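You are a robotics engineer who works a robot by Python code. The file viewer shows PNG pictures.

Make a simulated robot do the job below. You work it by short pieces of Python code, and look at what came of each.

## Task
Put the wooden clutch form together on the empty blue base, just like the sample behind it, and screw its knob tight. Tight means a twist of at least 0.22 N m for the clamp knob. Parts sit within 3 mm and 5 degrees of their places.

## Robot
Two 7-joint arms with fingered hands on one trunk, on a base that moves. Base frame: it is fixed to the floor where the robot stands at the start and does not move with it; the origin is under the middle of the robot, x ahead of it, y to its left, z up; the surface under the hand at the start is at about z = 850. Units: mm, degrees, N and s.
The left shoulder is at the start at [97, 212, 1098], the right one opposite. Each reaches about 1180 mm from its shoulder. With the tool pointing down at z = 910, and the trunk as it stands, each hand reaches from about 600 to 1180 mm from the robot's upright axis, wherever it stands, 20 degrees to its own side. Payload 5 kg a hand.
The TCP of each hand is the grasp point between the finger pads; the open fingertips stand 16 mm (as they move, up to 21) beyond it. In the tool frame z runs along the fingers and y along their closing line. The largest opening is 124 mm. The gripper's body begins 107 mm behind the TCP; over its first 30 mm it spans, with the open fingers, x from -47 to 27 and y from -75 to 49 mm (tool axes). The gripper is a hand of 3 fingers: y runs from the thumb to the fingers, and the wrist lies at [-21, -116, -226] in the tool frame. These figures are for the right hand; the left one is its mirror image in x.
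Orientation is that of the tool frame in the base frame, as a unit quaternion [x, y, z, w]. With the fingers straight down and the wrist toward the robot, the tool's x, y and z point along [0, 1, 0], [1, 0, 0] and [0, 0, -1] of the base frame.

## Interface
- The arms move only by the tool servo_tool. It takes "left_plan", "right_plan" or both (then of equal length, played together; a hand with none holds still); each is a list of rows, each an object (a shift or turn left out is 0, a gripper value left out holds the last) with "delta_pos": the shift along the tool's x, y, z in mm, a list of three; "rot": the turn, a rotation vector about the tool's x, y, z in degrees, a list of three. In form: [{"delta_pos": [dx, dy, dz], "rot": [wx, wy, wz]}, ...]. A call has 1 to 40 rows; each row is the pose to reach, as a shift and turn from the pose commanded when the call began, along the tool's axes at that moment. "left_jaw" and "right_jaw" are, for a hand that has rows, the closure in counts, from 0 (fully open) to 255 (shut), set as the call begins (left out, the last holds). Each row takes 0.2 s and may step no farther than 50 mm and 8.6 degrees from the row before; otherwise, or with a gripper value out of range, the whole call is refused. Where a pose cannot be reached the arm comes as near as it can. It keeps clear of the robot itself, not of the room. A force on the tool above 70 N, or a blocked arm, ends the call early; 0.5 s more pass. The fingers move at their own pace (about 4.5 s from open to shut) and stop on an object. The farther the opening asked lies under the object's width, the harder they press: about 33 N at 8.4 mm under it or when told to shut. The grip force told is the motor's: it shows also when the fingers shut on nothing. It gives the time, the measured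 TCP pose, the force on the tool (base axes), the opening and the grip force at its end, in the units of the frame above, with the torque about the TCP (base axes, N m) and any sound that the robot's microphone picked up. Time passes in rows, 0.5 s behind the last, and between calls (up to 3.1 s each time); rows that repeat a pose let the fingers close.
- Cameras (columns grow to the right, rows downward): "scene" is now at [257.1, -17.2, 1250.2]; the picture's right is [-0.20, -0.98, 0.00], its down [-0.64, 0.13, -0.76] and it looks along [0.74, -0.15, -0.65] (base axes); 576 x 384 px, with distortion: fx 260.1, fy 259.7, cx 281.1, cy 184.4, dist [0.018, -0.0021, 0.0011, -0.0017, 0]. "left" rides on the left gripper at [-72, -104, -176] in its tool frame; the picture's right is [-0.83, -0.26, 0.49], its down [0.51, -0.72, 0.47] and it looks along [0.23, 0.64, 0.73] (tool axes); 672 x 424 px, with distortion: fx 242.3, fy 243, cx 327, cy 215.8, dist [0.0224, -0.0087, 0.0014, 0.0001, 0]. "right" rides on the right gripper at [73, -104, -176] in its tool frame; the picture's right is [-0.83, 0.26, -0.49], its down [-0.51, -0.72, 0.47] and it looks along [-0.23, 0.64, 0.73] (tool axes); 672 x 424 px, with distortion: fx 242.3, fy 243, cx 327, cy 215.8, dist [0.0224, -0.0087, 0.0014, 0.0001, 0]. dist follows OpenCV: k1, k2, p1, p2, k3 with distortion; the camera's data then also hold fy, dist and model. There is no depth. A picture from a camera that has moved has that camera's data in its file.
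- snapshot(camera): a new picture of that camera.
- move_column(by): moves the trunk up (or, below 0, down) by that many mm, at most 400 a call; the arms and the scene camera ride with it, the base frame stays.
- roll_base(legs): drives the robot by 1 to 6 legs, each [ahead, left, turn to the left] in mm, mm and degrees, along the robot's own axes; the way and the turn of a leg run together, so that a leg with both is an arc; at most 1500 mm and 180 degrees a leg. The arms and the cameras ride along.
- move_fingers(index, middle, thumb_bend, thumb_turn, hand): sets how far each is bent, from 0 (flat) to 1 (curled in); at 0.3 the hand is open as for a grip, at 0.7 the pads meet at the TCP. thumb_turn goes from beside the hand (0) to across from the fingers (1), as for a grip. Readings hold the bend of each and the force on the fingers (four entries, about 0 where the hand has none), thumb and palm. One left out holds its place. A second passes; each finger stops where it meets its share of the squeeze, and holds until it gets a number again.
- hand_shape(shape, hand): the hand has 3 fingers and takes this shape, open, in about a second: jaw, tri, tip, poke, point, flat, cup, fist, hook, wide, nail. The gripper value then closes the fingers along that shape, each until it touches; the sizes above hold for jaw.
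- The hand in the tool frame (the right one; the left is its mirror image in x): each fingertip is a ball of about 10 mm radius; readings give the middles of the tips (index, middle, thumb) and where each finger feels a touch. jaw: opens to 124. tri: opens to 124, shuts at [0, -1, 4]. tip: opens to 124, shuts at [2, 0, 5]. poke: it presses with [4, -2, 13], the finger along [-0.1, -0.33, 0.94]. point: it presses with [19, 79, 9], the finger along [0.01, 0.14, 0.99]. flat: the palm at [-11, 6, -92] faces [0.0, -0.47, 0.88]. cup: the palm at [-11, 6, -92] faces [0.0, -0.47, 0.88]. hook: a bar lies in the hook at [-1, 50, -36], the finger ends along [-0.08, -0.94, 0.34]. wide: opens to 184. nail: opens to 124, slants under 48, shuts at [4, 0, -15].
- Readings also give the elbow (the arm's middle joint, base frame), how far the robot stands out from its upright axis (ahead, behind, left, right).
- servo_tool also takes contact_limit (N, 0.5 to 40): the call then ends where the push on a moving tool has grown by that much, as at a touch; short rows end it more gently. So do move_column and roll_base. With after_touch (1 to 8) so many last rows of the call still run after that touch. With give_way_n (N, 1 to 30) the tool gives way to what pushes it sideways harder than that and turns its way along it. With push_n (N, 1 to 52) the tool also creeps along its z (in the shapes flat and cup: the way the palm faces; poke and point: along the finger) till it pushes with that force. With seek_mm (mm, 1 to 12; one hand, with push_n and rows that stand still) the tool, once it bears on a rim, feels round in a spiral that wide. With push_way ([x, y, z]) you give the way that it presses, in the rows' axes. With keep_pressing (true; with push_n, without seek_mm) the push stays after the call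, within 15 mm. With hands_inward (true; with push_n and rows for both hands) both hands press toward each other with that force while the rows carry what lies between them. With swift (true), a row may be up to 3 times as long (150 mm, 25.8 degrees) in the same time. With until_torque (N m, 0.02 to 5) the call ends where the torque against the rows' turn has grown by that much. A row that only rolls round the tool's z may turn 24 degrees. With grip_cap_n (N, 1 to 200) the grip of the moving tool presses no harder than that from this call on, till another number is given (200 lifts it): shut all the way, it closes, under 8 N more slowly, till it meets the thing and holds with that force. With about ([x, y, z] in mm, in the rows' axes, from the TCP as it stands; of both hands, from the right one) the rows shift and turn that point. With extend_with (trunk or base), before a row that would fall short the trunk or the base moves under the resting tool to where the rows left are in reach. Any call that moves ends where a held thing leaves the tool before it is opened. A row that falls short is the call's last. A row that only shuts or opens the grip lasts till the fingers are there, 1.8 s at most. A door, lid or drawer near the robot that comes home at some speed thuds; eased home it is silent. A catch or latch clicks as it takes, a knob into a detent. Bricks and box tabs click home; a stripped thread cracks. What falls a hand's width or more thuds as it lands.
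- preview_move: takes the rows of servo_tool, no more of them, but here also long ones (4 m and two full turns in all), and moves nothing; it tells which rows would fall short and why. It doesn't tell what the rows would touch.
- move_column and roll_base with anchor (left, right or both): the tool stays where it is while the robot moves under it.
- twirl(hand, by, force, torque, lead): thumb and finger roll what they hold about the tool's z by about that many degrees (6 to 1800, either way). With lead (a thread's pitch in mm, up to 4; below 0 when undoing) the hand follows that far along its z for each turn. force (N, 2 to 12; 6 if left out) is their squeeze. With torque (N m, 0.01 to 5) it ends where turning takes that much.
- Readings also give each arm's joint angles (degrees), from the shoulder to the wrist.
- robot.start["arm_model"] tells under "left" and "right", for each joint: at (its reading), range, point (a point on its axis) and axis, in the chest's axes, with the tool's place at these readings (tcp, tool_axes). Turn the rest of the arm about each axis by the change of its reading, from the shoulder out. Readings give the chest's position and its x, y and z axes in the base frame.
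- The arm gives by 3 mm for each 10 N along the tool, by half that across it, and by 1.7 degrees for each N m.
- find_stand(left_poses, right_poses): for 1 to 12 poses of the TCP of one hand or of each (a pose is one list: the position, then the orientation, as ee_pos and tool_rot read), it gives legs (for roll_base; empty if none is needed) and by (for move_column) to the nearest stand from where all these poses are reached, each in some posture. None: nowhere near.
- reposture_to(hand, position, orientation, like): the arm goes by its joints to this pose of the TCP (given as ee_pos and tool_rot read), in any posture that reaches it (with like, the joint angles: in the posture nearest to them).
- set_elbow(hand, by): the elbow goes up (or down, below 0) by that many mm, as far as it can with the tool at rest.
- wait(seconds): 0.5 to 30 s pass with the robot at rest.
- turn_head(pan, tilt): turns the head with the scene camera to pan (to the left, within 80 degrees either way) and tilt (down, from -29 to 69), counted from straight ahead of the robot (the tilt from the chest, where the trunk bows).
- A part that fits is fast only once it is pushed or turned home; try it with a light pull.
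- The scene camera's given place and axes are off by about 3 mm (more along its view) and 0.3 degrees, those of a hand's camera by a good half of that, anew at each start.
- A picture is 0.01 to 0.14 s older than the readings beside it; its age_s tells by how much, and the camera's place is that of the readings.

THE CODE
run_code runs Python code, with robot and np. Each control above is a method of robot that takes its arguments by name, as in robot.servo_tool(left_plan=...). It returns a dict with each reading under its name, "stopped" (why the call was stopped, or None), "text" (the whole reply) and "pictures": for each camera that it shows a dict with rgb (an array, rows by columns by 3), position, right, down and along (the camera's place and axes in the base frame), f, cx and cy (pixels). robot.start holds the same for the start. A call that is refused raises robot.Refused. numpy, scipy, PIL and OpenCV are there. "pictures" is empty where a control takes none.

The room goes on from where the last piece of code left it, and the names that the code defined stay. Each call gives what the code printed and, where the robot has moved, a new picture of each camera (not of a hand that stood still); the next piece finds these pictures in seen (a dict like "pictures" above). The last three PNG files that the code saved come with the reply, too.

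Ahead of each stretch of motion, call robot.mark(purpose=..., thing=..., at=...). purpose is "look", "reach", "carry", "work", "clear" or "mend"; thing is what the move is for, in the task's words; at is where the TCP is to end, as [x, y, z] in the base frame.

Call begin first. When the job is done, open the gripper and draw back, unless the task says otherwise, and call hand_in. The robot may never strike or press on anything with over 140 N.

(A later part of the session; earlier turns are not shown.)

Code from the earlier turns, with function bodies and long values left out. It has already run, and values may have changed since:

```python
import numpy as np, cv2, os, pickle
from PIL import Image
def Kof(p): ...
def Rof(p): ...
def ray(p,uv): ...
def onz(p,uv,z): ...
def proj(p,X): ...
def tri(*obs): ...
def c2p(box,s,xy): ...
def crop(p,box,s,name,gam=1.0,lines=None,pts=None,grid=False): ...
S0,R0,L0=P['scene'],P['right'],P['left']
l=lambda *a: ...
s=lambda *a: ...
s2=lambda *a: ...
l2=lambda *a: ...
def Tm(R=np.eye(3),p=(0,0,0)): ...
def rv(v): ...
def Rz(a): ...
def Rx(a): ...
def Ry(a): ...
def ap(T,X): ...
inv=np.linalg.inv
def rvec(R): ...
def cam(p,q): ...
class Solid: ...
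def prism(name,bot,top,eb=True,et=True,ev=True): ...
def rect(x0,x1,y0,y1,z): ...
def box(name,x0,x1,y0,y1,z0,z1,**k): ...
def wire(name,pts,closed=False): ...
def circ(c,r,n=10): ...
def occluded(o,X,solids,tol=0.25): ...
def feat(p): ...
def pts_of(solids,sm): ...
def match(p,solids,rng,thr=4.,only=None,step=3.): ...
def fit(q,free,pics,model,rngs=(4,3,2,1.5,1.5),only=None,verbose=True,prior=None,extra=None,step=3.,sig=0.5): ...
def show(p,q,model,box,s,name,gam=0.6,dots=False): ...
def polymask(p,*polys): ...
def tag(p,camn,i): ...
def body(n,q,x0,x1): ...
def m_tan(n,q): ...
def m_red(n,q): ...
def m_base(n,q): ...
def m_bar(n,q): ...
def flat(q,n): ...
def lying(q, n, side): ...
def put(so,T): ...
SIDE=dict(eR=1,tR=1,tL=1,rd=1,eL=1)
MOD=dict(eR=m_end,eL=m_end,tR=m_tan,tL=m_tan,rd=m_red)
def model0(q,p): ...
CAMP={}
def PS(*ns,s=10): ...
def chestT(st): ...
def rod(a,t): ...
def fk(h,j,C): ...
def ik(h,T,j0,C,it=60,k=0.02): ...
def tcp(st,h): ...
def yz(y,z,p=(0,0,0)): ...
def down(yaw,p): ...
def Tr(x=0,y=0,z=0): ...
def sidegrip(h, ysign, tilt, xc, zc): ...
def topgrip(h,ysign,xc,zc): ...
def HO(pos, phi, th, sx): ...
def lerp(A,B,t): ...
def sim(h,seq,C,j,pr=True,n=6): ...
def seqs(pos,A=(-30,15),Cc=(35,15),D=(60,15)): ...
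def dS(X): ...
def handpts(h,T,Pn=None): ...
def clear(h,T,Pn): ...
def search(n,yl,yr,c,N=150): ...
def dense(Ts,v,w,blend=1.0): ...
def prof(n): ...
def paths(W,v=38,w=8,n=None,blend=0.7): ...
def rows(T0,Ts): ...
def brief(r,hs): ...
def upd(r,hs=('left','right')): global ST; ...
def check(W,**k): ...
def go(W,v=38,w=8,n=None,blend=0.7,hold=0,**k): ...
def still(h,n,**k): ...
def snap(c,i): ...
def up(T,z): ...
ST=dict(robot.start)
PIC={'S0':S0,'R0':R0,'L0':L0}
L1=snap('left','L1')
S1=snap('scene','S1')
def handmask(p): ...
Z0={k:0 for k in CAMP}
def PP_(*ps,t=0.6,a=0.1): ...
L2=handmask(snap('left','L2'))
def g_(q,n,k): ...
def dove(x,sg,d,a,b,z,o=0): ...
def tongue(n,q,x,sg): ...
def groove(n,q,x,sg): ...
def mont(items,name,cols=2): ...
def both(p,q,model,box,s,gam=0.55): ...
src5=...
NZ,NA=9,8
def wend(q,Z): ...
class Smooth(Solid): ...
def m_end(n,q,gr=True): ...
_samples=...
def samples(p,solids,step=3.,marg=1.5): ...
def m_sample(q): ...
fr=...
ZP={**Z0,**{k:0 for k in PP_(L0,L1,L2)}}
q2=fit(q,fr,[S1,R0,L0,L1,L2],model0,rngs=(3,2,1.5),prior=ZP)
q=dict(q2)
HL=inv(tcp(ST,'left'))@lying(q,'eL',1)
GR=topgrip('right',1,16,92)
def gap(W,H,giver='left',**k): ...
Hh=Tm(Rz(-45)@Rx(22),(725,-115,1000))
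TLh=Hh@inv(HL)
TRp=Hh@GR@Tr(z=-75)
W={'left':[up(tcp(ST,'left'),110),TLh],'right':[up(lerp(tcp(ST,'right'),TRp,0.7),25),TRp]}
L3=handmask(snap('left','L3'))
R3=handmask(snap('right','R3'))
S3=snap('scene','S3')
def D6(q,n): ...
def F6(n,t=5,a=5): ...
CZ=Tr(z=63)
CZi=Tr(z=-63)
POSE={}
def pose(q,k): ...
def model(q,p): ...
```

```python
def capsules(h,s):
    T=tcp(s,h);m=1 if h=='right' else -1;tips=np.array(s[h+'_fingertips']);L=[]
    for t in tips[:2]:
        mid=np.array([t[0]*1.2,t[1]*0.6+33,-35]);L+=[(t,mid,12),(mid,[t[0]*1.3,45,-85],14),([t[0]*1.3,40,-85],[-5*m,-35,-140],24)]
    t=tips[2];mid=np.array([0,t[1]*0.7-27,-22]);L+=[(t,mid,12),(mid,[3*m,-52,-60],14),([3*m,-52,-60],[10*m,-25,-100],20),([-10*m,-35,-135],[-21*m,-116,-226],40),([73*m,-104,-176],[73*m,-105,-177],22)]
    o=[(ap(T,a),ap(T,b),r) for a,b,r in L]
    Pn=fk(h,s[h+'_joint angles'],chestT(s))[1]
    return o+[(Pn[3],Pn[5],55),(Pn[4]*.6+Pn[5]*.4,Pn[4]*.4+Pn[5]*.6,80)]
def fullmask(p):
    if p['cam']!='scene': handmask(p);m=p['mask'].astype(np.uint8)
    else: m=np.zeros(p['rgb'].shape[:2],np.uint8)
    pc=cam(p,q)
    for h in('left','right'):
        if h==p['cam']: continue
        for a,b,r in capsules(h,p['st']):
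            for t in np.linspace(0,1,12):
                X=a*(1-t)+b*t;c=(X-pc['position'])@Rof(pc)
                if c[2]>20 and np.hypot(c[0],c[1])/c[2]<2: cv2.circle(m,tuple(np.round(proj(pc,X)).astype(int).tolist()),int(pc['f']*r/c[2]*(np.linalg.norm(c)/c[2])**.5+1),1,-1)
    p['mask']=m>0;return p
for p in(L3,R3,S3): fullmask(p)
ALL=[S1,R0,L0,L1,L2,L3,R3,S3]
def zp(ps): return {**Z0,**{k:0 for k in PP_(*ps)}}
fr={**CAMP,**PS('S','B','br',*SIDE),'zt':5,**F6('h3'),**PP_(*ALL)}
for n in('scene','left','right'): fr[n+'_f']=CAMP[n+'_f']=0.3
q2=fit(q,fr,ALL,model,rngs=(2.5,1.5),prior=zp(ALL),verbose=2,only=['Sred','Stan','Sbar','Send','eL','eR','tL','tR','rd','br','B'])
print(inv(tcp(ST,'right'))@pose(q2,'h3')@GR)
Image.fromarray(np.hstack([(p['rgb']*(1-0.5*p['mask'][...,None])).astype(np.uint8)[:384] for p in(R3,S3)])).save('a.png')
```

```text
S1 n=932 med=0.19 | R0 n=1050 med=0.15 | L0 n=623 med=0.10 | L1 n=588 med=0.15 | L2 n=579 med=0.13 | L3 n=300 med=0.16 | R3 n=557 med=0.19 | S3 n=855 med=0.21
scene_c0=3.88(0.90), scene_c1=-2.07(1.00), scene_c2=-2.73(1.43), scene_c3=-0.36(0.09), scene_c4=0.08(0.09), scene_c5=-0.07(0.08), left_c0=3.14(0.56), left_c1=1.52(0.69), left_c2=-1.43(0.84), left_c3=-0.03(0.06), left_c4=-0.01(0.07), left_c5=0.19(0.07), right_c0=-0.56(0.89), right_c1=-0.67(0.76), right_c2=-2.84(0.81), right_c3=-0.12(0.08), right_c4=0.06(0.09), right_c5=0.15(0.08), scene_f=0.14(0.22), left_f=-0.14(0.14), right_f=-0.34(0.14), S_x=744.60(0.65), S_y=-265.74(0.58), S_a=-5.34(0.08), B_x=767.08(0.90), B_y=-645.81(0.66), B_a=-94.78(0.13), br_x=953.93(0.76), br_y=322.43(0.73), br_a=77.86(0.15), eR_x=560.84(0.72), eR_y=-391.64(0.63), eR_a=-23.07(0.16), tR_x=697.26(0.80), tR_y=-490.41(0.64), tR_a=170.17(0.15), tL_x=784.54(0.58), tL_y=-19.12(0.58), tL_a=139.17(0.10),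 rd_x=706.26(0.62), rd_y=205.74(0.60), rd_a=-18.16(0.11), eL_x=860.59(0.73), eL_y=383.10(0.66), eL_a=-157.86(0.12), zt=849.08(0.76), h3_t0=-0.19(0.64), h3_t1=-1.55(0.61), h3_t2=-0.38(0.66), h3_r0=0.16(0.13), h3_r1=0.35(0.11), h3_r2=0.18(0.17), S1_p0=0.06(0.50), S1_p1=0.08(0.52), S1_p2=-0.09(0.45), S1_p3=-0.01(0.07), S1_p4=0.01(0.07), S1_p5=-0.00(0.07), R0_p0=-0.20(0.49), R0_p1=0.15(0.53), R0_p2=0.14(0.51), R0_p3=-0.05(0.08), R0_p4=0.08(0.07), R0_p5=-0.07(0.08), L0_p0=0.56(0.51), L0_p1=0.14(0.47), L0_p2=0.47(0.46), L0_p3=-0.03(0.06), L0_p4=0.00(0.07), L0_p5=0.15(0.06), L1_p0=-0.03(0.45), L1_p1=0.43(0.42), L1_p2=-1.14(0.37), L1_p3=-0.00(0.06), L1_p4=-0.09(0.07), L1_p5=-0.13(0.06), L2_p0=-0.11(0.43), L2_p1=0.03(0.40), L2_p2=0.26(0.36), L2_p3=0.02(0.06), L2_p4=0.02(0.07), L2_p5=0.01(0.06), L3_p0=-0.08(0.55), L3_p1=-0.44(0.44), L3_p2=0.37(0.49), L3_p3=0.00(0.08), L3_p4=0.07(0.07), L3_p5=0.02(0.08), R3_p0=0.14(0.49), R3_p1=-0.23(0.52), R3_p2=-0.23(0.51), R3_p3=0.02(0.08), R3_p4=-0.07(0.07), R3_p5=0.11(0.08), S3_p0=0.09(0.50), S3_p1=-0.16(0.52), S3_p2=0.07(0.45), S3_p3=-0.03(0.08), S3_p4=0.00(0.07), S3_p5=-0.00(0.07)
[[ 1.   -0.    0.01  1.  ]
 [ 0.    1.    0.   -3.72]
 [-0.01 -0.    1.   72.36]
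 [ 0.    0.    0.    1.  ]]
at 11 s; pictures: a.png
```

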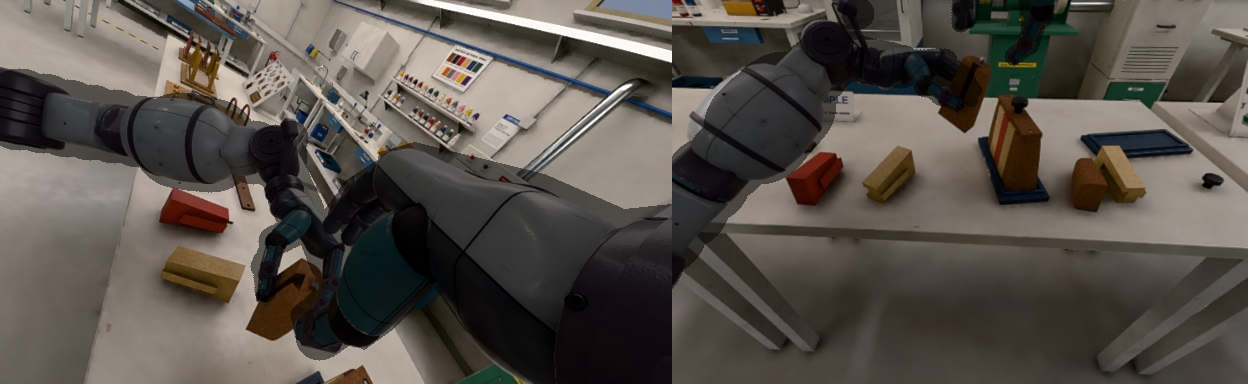

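```python
q=dict(q2)
TRg=pose(q,'h3')@GR@Tr(y=0.7)
robot.mark(purpose='reach',thing='left brown end block (hand-over)',at=TRg[:3,3].round().tolist())
r=go({'right':[TRg]},v=20,right_jaw=108)
if r['stopped'] is None and np.linalg.norm(r['right_wrist_force'])<3:
    r=still('right',1,right_jaw=255);brief(r,['left'])
```

```text
t=12.9 stopped=None ["right joints allow a turn about the tool's z of: [0.0, -190.0]"]
  right ee_pos=[705.8, -150.4, 1091.5] tool_rot=[0.376, 0.907, 0.177, 0.068] wrist_force=[-0.8, -0.4, 0.3] wrist_torque=[0.0, 0.0, 0.03] grip_width=71.9 gripper_force=0.0 bend=[0.47, 0.47, 0.47, 1.0] finger forces=[0.0, 0.1, 0.0, 0.1, 0.0, 0.0] fingertips=[[7.8, 46.4, 4.7], [-15.1, 44.9, 5.1], [0.0, -46.8, 4.1]] joint angles=[4.3, 123.1, 39.7, 120.0, 111.3, -20.7, 6.1] elbow=[264.9, -597.5, 1324.6]
t=14.8 stopped=None ["right joints allow a turn about the tool's z of: [0.0, -190.0]"]
  right ee_pos=[705.9, -150.5, 1091.4] tool_rot=[0.376, 0.907, 0.178, 0.068] wrist_force=[0.3, 0.0, 0.0] mean force=[0.35, 0.23, 0.37] wrist_torque=[0.0, -0.03, 0.02] grip_width=44.1 gripper_force=33.8 bend=[0.54, 0.54, 0.57, 1.0] finger forces=[20.1, 10.1, 0.0, 0.1, 30.4, 0.1] fingertips=[[8.2, 34.2, 5.2], [-16.1, 34.5, 5.1], [-0.3, -33.0, 4.1]] touch=[[7.9, 28.3, 6.4], [-14.7, 27.3, 5.9], [0.2, -26.2, 4.2]] joint angles=[4.3, 123.1, 39.7, 120.0, 111.3, -20.6, 6.1] elbow=[264.9, -597.5, 1324.6]
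t=14.8 stopped=None ["right joints allow a turn about the tool's z of: [0.0, -190.0]"]
  left ee_pos=[731.9, -144.5, 1049.9] tool_rot=[0.768, 0.317, -0.515, 0.212] wrist_force=[-0.7, -2.0, -1.4] mean force=[-0.44, -0.14, -2.16] wrist_torque=[0.0, -0.03, -0.03] grip_width=33.4 gripper_force=33.0 bend=[0.61, 0.59, 0.57, 1.0] finger forces=[20.3, 10.6, 0.1, 0.0, 31.3, 0.0] fingertips=[[-7.3, 24.1, 4.7], [16.4, 26.8, 5.5], [0.0, -32.0, 4.1]] touch=[[-7.4, 17.4, 4.9], [18.2, 20.1, 5.5], [-0.2, -26.2, 2.9]] joint angles=[101.4, 23.2, -49.8, 87.0, 114.2, -63.3, 29.4] elbow=[517.4, 374.0, 933.5]
at 15 s; pictures: scene, right
```

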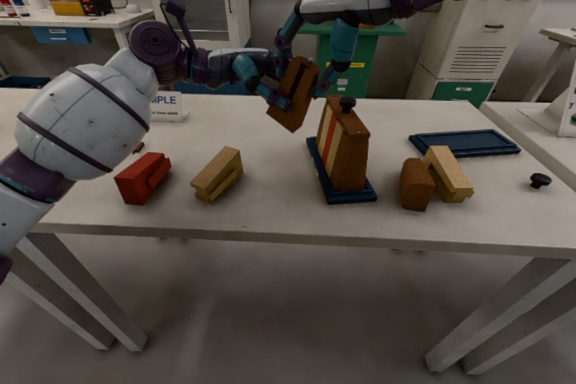

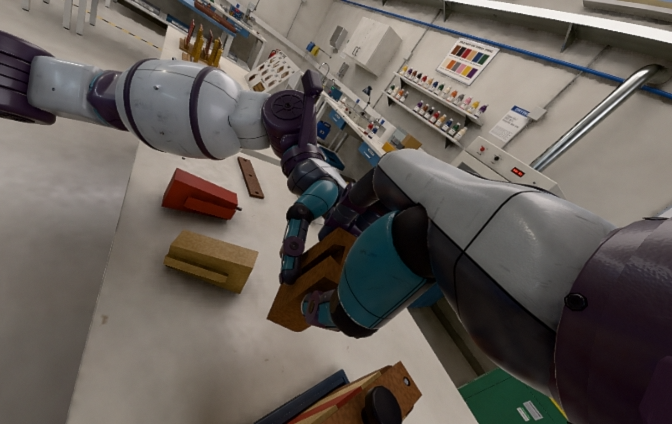

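```python
Tb=tcp(ST,'left')@Tr(z=-75)
robot.mark(purpose='clear',thing='left brown end block (hand-over)',at=Tb[:3,3].round().tolist())
r=still('left',1,left_jaw=95)
if r['left_grip_width']>65: r=go({'left':[Tb]},v=30);brief(r,['right'])
L4=fullmask(snap('left','L4'));R4=fullmask(snap('right','R4'));S4=fullmask(snap('scene','S4'))
POSE['h4']=inv(tcp(ST,'right'))@pose(q,'h3')
for p in(L4,R4,S4): p['where']={'eL':('TR','h4')}
q2=fit(q,{**F6('h4'),**PP_(L4,R4,S4)},[L4,R4,S4],model,rngs=(3,2,1.5),verbose=2)
print(pose(q2,'h4'))
mont([lambda f:show(L4,q2,model,(270,160,470,360),3.5,f),lambda f:show(R4,q2,model,(220,170,420,370),3.5,f),lambda f:show(S4,q2,model,(245,40,345,140),7,f)],'a.png')
```

```text
t=16.6 stopped=None ["left joints allow a turn about the tool's z of: [110.0, -130.0]"]
  left ee_pos=[732.1, -144.2, 1050.4] tool_rot=[0.768, 0.317, -0.515, 0.211] wrist_force=[1.2, 0.1, 0.4] mean force=[-0.01, 0.0, -0.4] wrist_torque=[0.0, -0.01, 0.0] grip_width=76.4 gripper_force=0.1 bend=[0.45, 0.45, 0.46, 0.99] finger forces=[0.1, 0.0, 0.0, 0.0, 0.1, 0.1] fingertips=[[-8.4, 48.2, 4.6], [16.9, 48.5, 4.6], [0.2, -50.0, 3.3]] joint angles=[101.5, 23.2, -49.8, 87.0, 114.3, -63.3, 29.4] elbow=[517.4, 374.0, 933.5]
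t=18.2 stopped=None ["left joints allow a turn about the tool's z of: [90.0, -120.0]"]
  left ee_pos=[780.4, -95.2, 1079.9] tool_rot=[0.768, 0.317, -0.515, 0.211] wrist_force=[-0.3, -0.5, 0.0] wrist_torque=[0.01, 0.0, -0.03] grip_width=76.5 gripper_force=0.1 bend=[0.45, 0.45, 0.46, 0.99] finger forces=[0.1, 0.0, 0.0, 0.0, 0.1, 0.1] fingertips=[[-8.4, 48.2, 4.6], [16.9, 48.5, 4.6], [0.2, -50.0, 3.3]] joint angles=[104.7, 22.9, -46.7, 77.8, 117.5, -70.5, 24.9] elbow=[523.9, 371.9, 961.3]
t=18.2 stopped=None ["left joints allow a turn about the tool's z of: [90.0, -120.0]"]
  right ee_pos=[706.9, -149.5, 1089.6] tool_rot=[0.376, 0.907, 0.177, 0.068] wrist_force=[-0.1, -0.3, -0.3] wrist_torque=[-0.01, 0.01, 0.02] grip_width=43.7 gripper_force=32.9 bend=[0.54, 0.55, 0.57, 1.0] finger forces=[19.3, 10.8, 0.1, 0.0, 31.4, 0.0] fingertips=[[8.2, 34.2, 5.2], [-16.1, 34.5, 5.1], [-0.3, -33.0, 4.1]] touch=[[7.8, 27.7, 5.4], [-12.7, 27.3, 6.1], [-0.3, -26.5, 4.1]] joint angles=[4.2, 123.1, 39.7, 120.0, 111.3, -20.6, 6.1] elbow=[264.9, -597.5, 1324.6]
L4 n=293 med=0.24 | R4 n=801 med=0.20 | S4 n=1076 med=0.22
h4_t0=0.04(0.16), h4_t1=-1.48(0.15), h4_t2=-1.16(0.28), h4_r0=0.66(0.11), h4_r1=0.16(0.10), h4_r2=-0.02(0.20), L4_p0=-1.48(0.42), L4_p1=-0.08(0.37), L4_p2=0.64(0.43), L4_p3=-0.06(0.05), L4_p4=-0.17(0.05), L4_p5=0.08(0.06), R4_p0=-0.45(0.27), R4_p1=-1.05(0.26), R4_p2=-1.38(0.19), R4_p3=-0.03(0.04), R4_p4=-0.10(0.03), R4_p5=0.11(0.03), S4_p0=0.41(0.38), S4_p1=0.06(0.42), S4_p2=0.03(0.21), S4_p3=-0.00(0.04), S4_p4=-0.02(0.03), S4_p5=0.01(0.02)
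[[-1.    0.   -0.   12.65]
 [ 0.    1.   -0.01 -0.26]
 [ 0.   -0.01 -1.   98.  ]
 [ 0.    0.    0.    1.  ]]
at 18 s; pictures: scene, left, a.png
```

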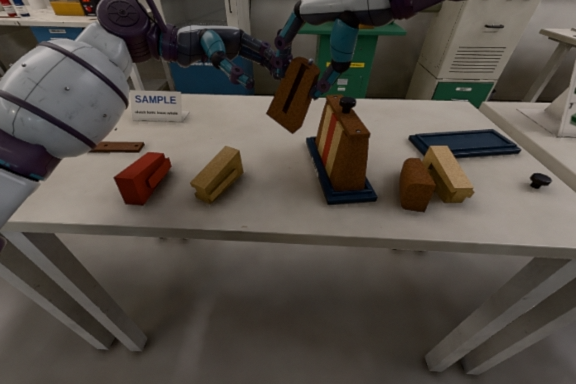

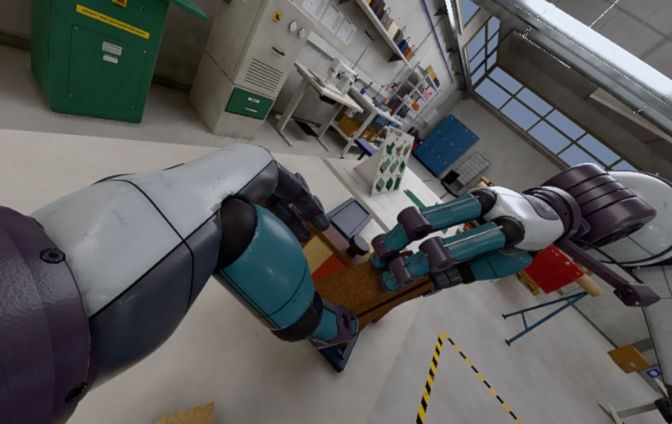

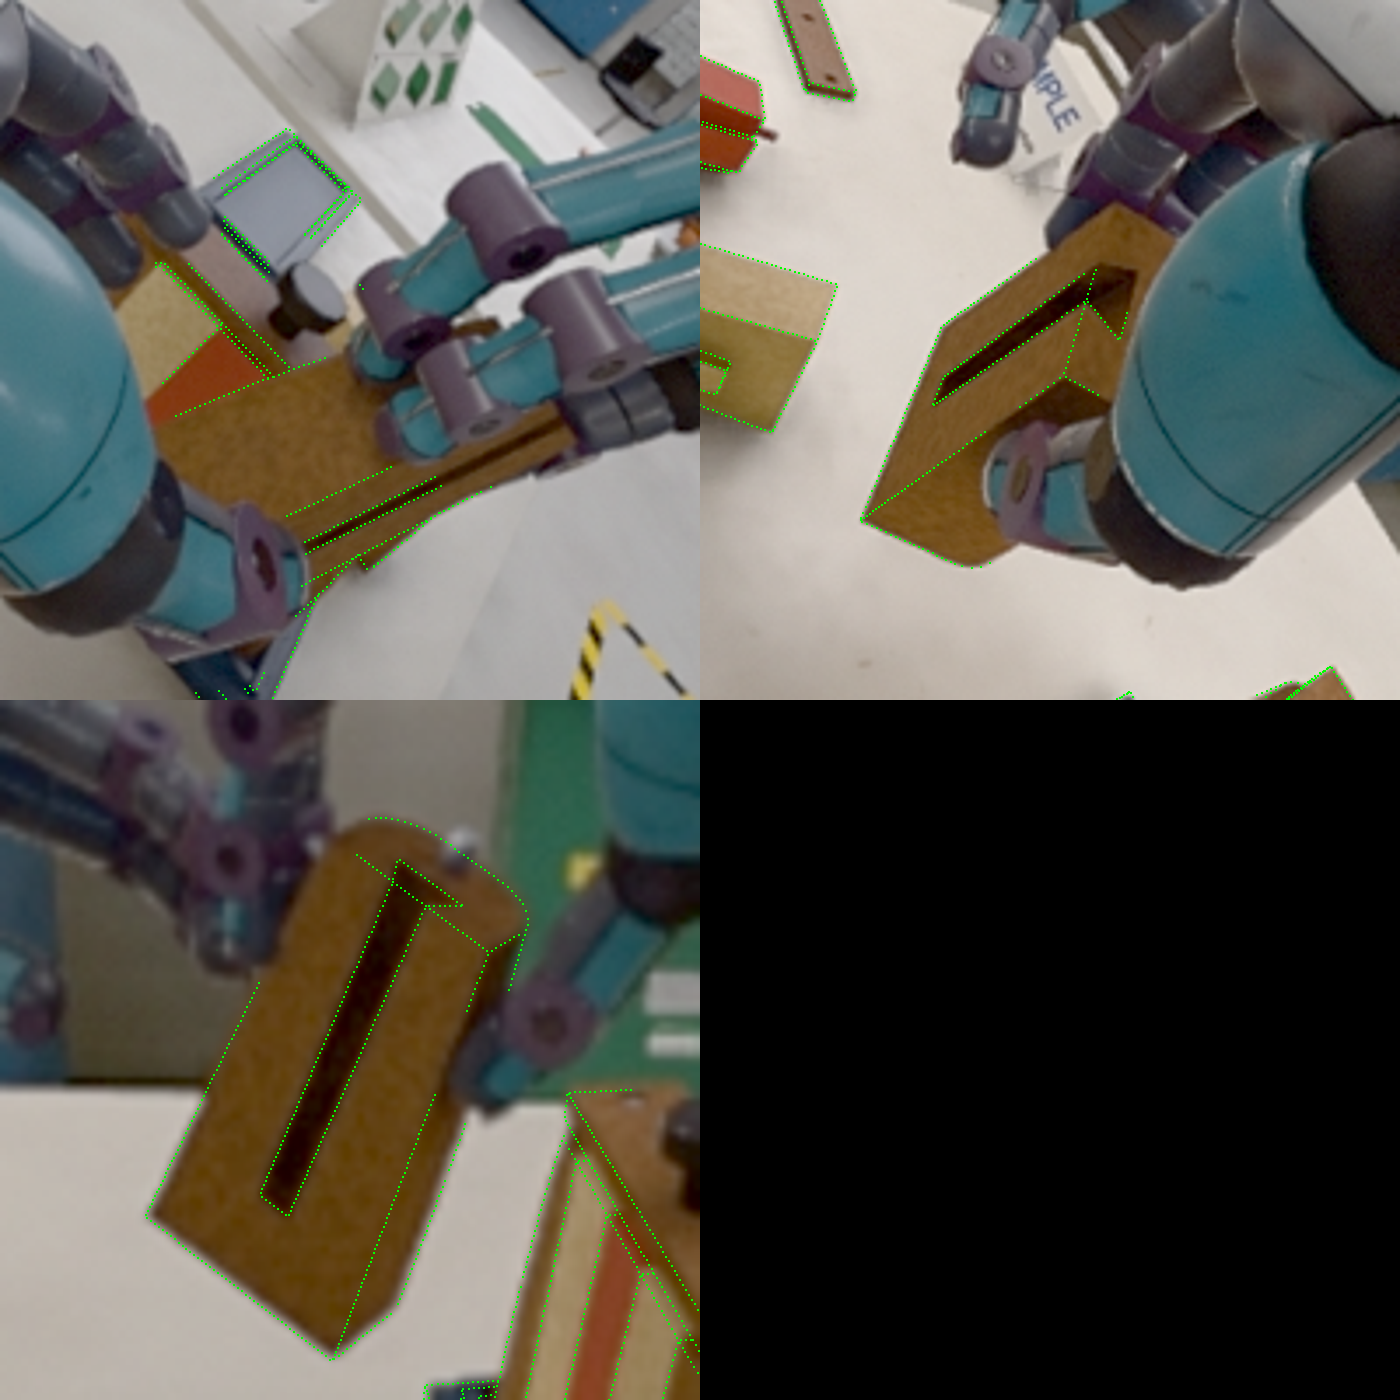

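```python
q=dict(q2)
def CT(p): 
    U,_,V=np.linalg.svd(Rof(p));return Tm(U@V,p['position'])
for p in(R3,R4): print((inv(p['TR'])@CT(p))[:3,3],rvec(inv(p['TR'])@CT(p)))
for p in(L1,L2,L3,L4): print((inv(p['TL'])@CT(p))[:3,3],rvec(inv(p['TL'])@CT(p)))
def tooltrue(p,q):
    if '_CT' not in p: p['_CT']=CT(p);p['_M']=inv(p['_CT'])@(p['TR'] if p['cam']=='right' else p['TL'])
    c=[q.get(p['id']+'_p%d'%i,0.) for i in range(6)];return p['_CT']@Tm(rv(c[3:]),c[:3])@p['_M']
def where(q,p,n):
    k=p.get('where',{}).get(n)
    return (flat(q,'br') if n=='br' else lying(q,n,1)) if k is None else (tooltrue(PIC[k[0]],q)@pose(q,k[1]) if isinstance(k,tuple) else (onbase(q,k) if k[0]=='@' else pose(q,k)))
def BT(q): return flat(q,'B')@Tr(z=q['bh'])
def onbase(q,k): return BT(q)@Tm(Rz(q[k+'_a']),(q[k+'_x'],q[k+'_y'],q.get(k+'_z',0)))@Tm(rv([q.get(k+'_rx',0),q.get(k+'_ry',0),0]))
_mc={}
DK='H tb tt wt wr gap td ta tw tz ga gw gd gz bL bW bh pL pW rw rh aL aW ah hx hr w0 w1 w2 w3 r0 r1 e_ga e_gw t_ta t_tw'.split()
def model(q,p):
    key=tuple(q[k] for k in DK)
    if _mc.get('k')!=key:
        _mc.clear();_mc['k']=key;_mc['S']=m_sample({**q,'S_x':0,'S_y':0,'S_a':0,'zt':0});_mc['B']=m_base('B',q)
        for n in MOD:_mc[n]=MOD[n](n,q)
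    o=put(_mc['S'],flat(q,'S'))+put(_mc['B'],flat(q,'B'))
    for n in MOD:
        if p.get('where',{}).get(n)!='gone': o+=put(_mc[n],where(q,p,n))
    return o
for p in(L4,R4,S4): p['where']={'eL':('R4','h4')}
def PP_(*ps,t=0.8,a=0.12): return {p['id']+'_p%d'%i:(t if i<3 else a) for p in ps for i in range(6)}
q=fit(q,{**F6('h4'),**PP_(L4,R4,S4)},[L4,R4,S4],model,rngs=(3,2,1.5),verbose=2,prior=zp([L4,R4,S4]))
HR=pose(q,'h4');print(HR)
Tpl=BT(q)@Tr(60.5)@inv(HR); T0=tcp(ST,'right')
v1=Tm(rv(rvec(down(45,(0,0,0))@inv(T0))*0.6)@T0[:3,:3],T0[:3,3]+[10,-5,80])
v2=Tm(Tpl[:3,:3],(755,-480,1175))
W={'right':[v1,v2,up(Tpl,90),up(Tpl,35)]}
check(W,blend=1.2)
def partclear(W,h,H,**k):
    V=np.array(rect(-30,50,-35,35,0));print(np.round([dS(ap(T@H,V)).min() for T in paths(W,**k)[h]]))
partclear(W,'right',HR,blend=1.2)
```

```text
[  72.28 -105.19 -177.29] [-31.87  48.81 144.11]
[  71.57 -103.82 -175.89] [-31.94  48.8  144.3 ]
[ -73.4  -105.13 -175.76] [ -31.8   -48.77 -144.14]
[ -72.44 -106.24 -176.82] [ -31.57  -48.91 -144.12]
[ -72.37 -106.01 -175.21] [ -31.86  -49.   -144.18]
[ -72.68 -105.68 -177.47] [ -31.7   -48.74 -144.13]
L4 n=296 med=0.23 | R4 n=801 med=0.19 | S4 n=1076 med=0.22
h4_t0=1.72(0.11), h4_t1=-0.98(0.16), h4_t2=-2.27(0.31), h4_r0=0.70(0.11), h4_r1=0.03(0.09), h4_r2=0.04(0.20), L4_p0=-1.69(0.50), L4_p1=0.02(0.44), L4_p2=0.72(0.49), L4_p3=-0.05(0.05), L4_p4=-0.15(0.06), L4_p5=0.08(0.07), R4_p0=-0.45(0.30), R4_p1=-1.15(0.28), R4_p2=-1.43(0.20), R4_p3=-0.04(0.04), R4_p4=-0.10(0.04), R4_p5=0.11(0.04), S4_p0=0.45(0.42), S4_p1=0.04(0.49), S4_p2=0.02(0.22), S4_p3=-0.00(0.05), S4_p4=-0.02(0.04), S4_p5=0.01(0.02)
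[[-1.    0.    0.   10.82]
 [ 0.    1.   -0.01  0.3 ]
 [-0.   -0.01 -1.   99.1 ]
 [ 0.    0.    0.    1.  ]]
rows 20 every row is in reach
right fingertips at the last pose, as now bent (base frame): [[796.0, -714.0, 991.0], [794.0, -738.0, 991.0], [729.0, -716.0, 992.0]]
  right err 0.0 margin 21 sample 78 table 180 [ -1. 106.  37.  77. 101. -56.   2.] [ 210. -666. 1200.]
[ 49.  45.  31.  37.  42.  49.  49.  55.  82. 117. 151. 180. 209. 240. 271. 304. 335. 359. 370. 374.]
at 18 s; pictures: scene
```

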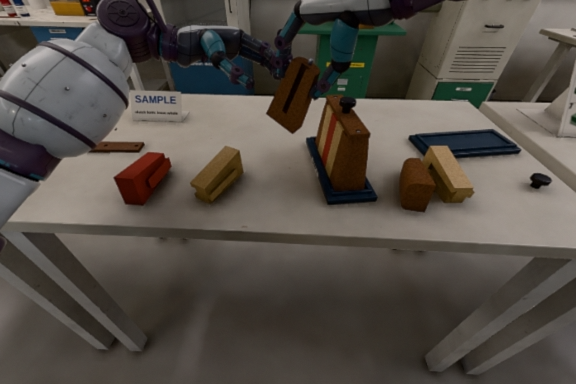

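```python
v1=up(v1,12);v2=up(v2,5)
robot.mark(purpose='carry',thing='brown end block to the right end of the base',at=Tpl[:3,3].round().tolist())
r=go({'right':[v1,v2,up(Tpl,90),up(Tpl,30)]},blend=1.2)
print((inv(tcp(r,'right'))@CT(r['pictures']['right'])) if 'right' in r['pictures'] else r['pictures'].keys())
print(inv(tcp(robot.start,'right'))@CT(R0));print(inv(tcp(robot.start,'left'))@CT(L0))
rr=robot.snapshot(camera='right');print(rr.keys(),rr['text'],rr['pictures']['right']['position'])
R5=fullmask(snap('right','R5'));S5=fullmask(snap('scene','S5'));L5=fullmask(snap('left','L5'));print(R5['position'])
for p in(L5,R5,S5): p['where']={'eL':('R5','h4')}
print(up(Tpl,30)[:3,3])
crop(R5,(90,130,400,390),4.5,'a.png',0.5);show(R5,q,model,(0,100,420,424),3.5,'b.png')
```

```text
t=23.0 stopped=None ["right joints allow a turn about the tool's z of: [160.0, -80.0]"]
  right ee_pos=[763.4, -718.6, 989.4] tool_rot=[0.734, 0.679, -0.002, -0.006] wrist_force=[0.5, -0.2, -1.9] wrist_torque=[0.02, -0.01, 0.02] grip_width=42.9 gripper_force=33.0 bend=[0.54, 0.55, 0.57, 1.0] finger forces=[20.4, 10.9, 0.0, 0.0, 31.9, 0.1] fingertips=[[9.7, 34.4, 5.8], [-15.8, 34.6, 4.8], [-0.3, -33.0, 4.1]] touch=[[9.0, 27.6, 5.3], [-13.4, 27.0, 5.7], [1.2, -25.7, 4.1]] joint angles=[6.2, 109.9, 22.4, 76.4, 109.8, -49.7, -1.2] elbow=[210.3, -656.5, 1236.2]
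dict_keys([])
[[  -0.83   -0.51   -0.24   72.95]
 [   0.26   -0.72    0.64 -103.25]
 [  -0.49    0.47    0.73 -175.14]
 [   0.      0.      0.      1.  ]]
[[  -0.83    0.51    0.23  -71.8 ]
 [  -0.26   -0.72    0.64 -105.1 ]
 [   0.49    0.47    0.73 -177.  ]
 [   0.      0.      0.      1.  ]]
dict_keys(['stopped', 'text', 'taken', 'pictures']) taken [ 667.1 -639.3 1167. ]
[ 667.1 -639.3 1167. ]
[ 762.2  -717.1   991.22]
at 23 s; pictures: scene, right, a.png, b.png
```

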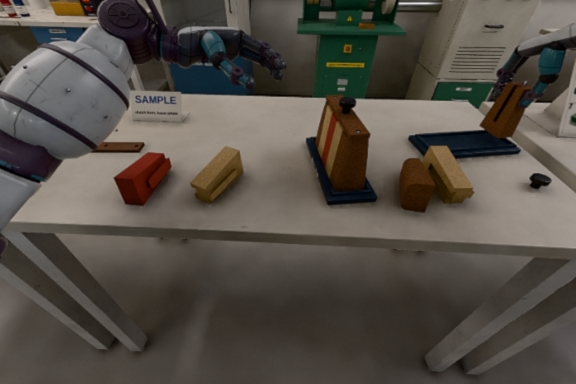

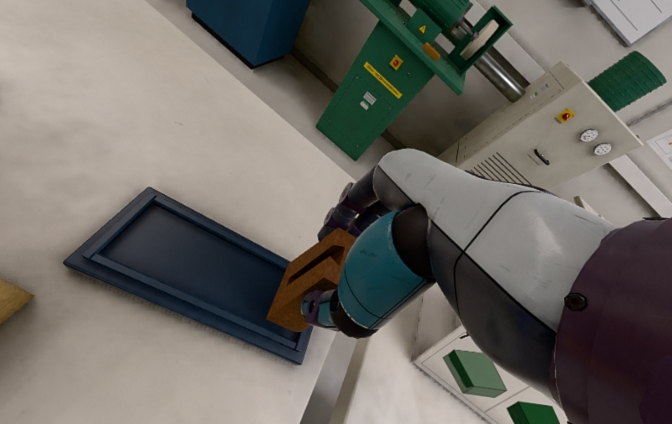

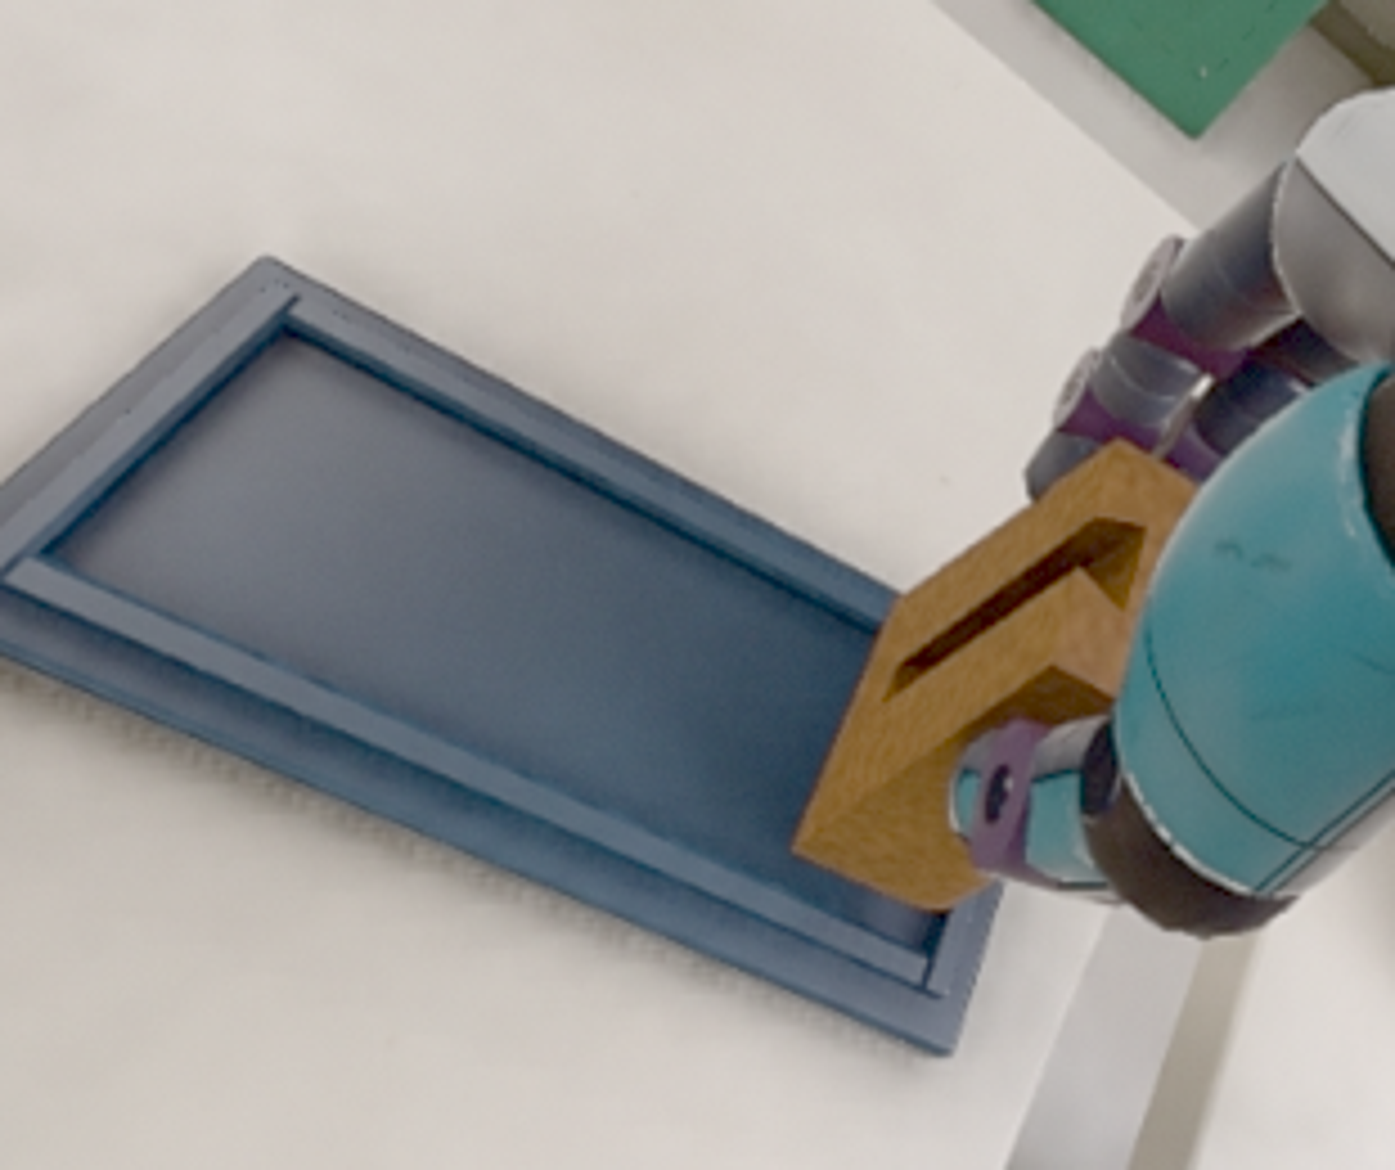

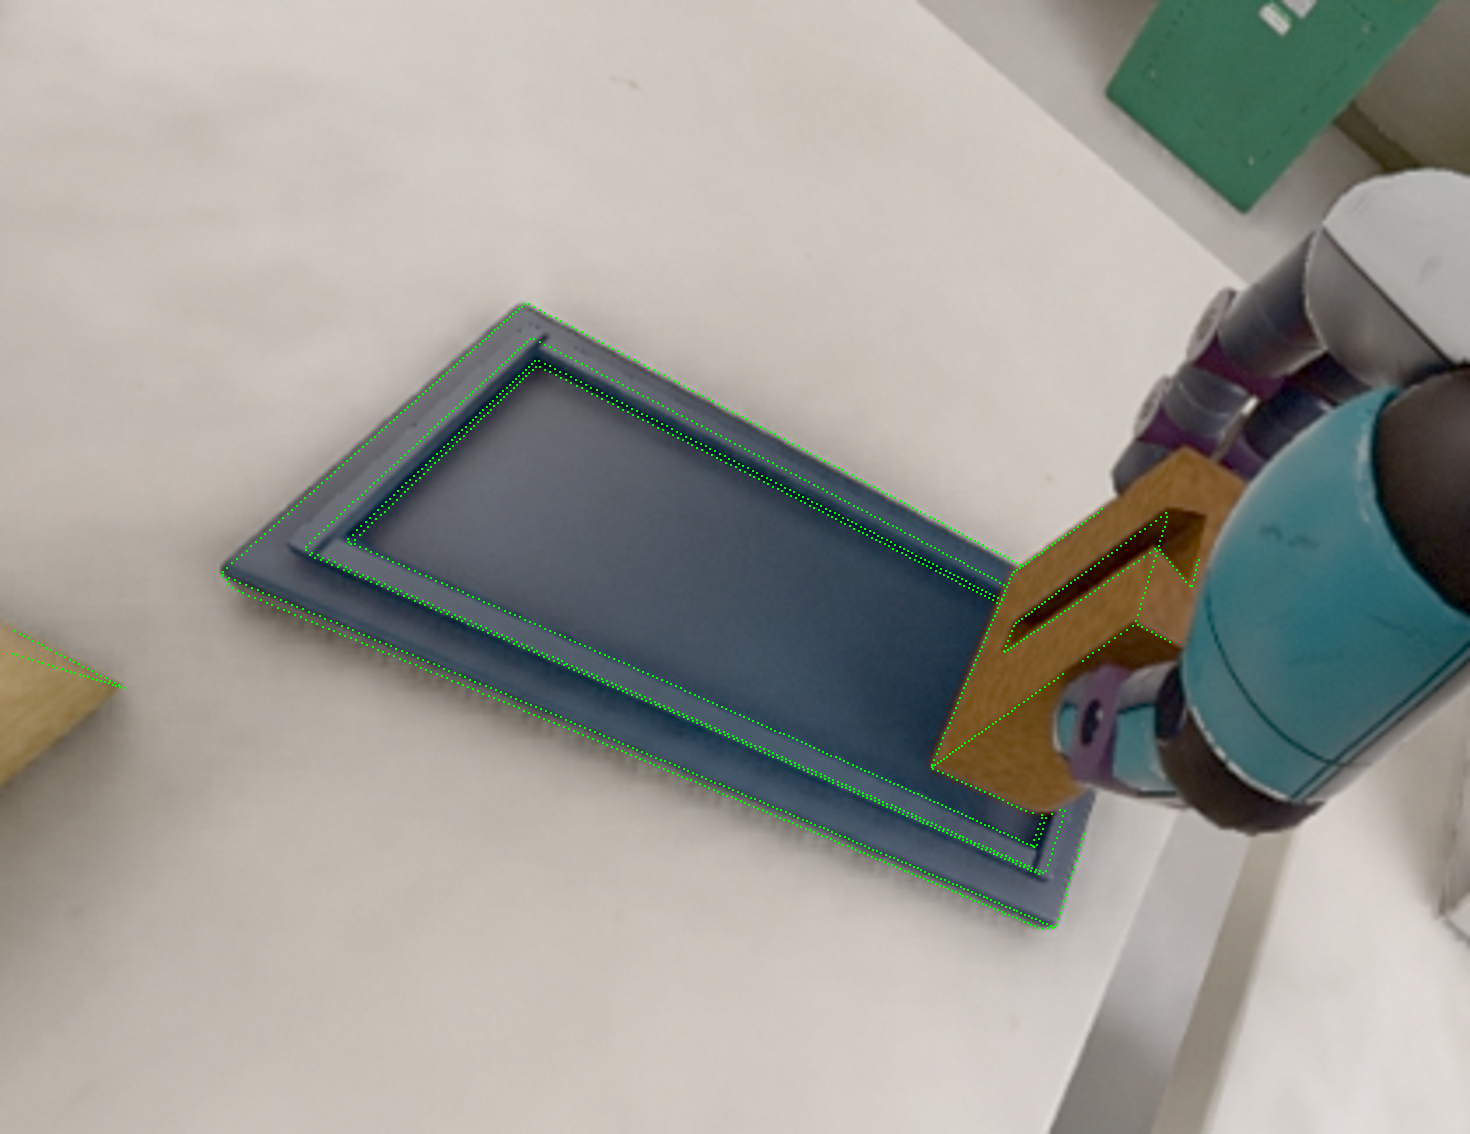

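```python
def enh(p,k=3):
    o=dict(p);o['rgb']=np.clip(p['rgb'].astype(float)*k,0,255).astype(np.uint8);return o
E=enh(R5,2.5)
mont([lambda f:crop(E,(125,180,185,230),12,f,0.8,grid=True),lambda f:crop(E,(58,232,118,282),12,f,0.8,grid=True),lambda f:crop(E,(260,318,320,368),12,f,0.8,grid=True),lambda f:crop(enh(L0,2.5),(600,208,660,258),12,f,0.8,grid=True)],'a.png')
mont([lambda f:crop(enh(R0,2.5),(0,170,60,220),12,f,0.8,grid=True),lambda f:crop(enh(R0,2.5),(45,200,105,250),12,f,0.8,grid=True),lambda f:crop(enh(L4,2.5),(310,330,370,380),12,f,0.8,grid=True),lambda f:crop(enh(S0,2.5),(320,165,380,215),12,f,0.8,grid=True)],'b.png')
```

```text
at 23 s; pictures: a.png, b.png
```

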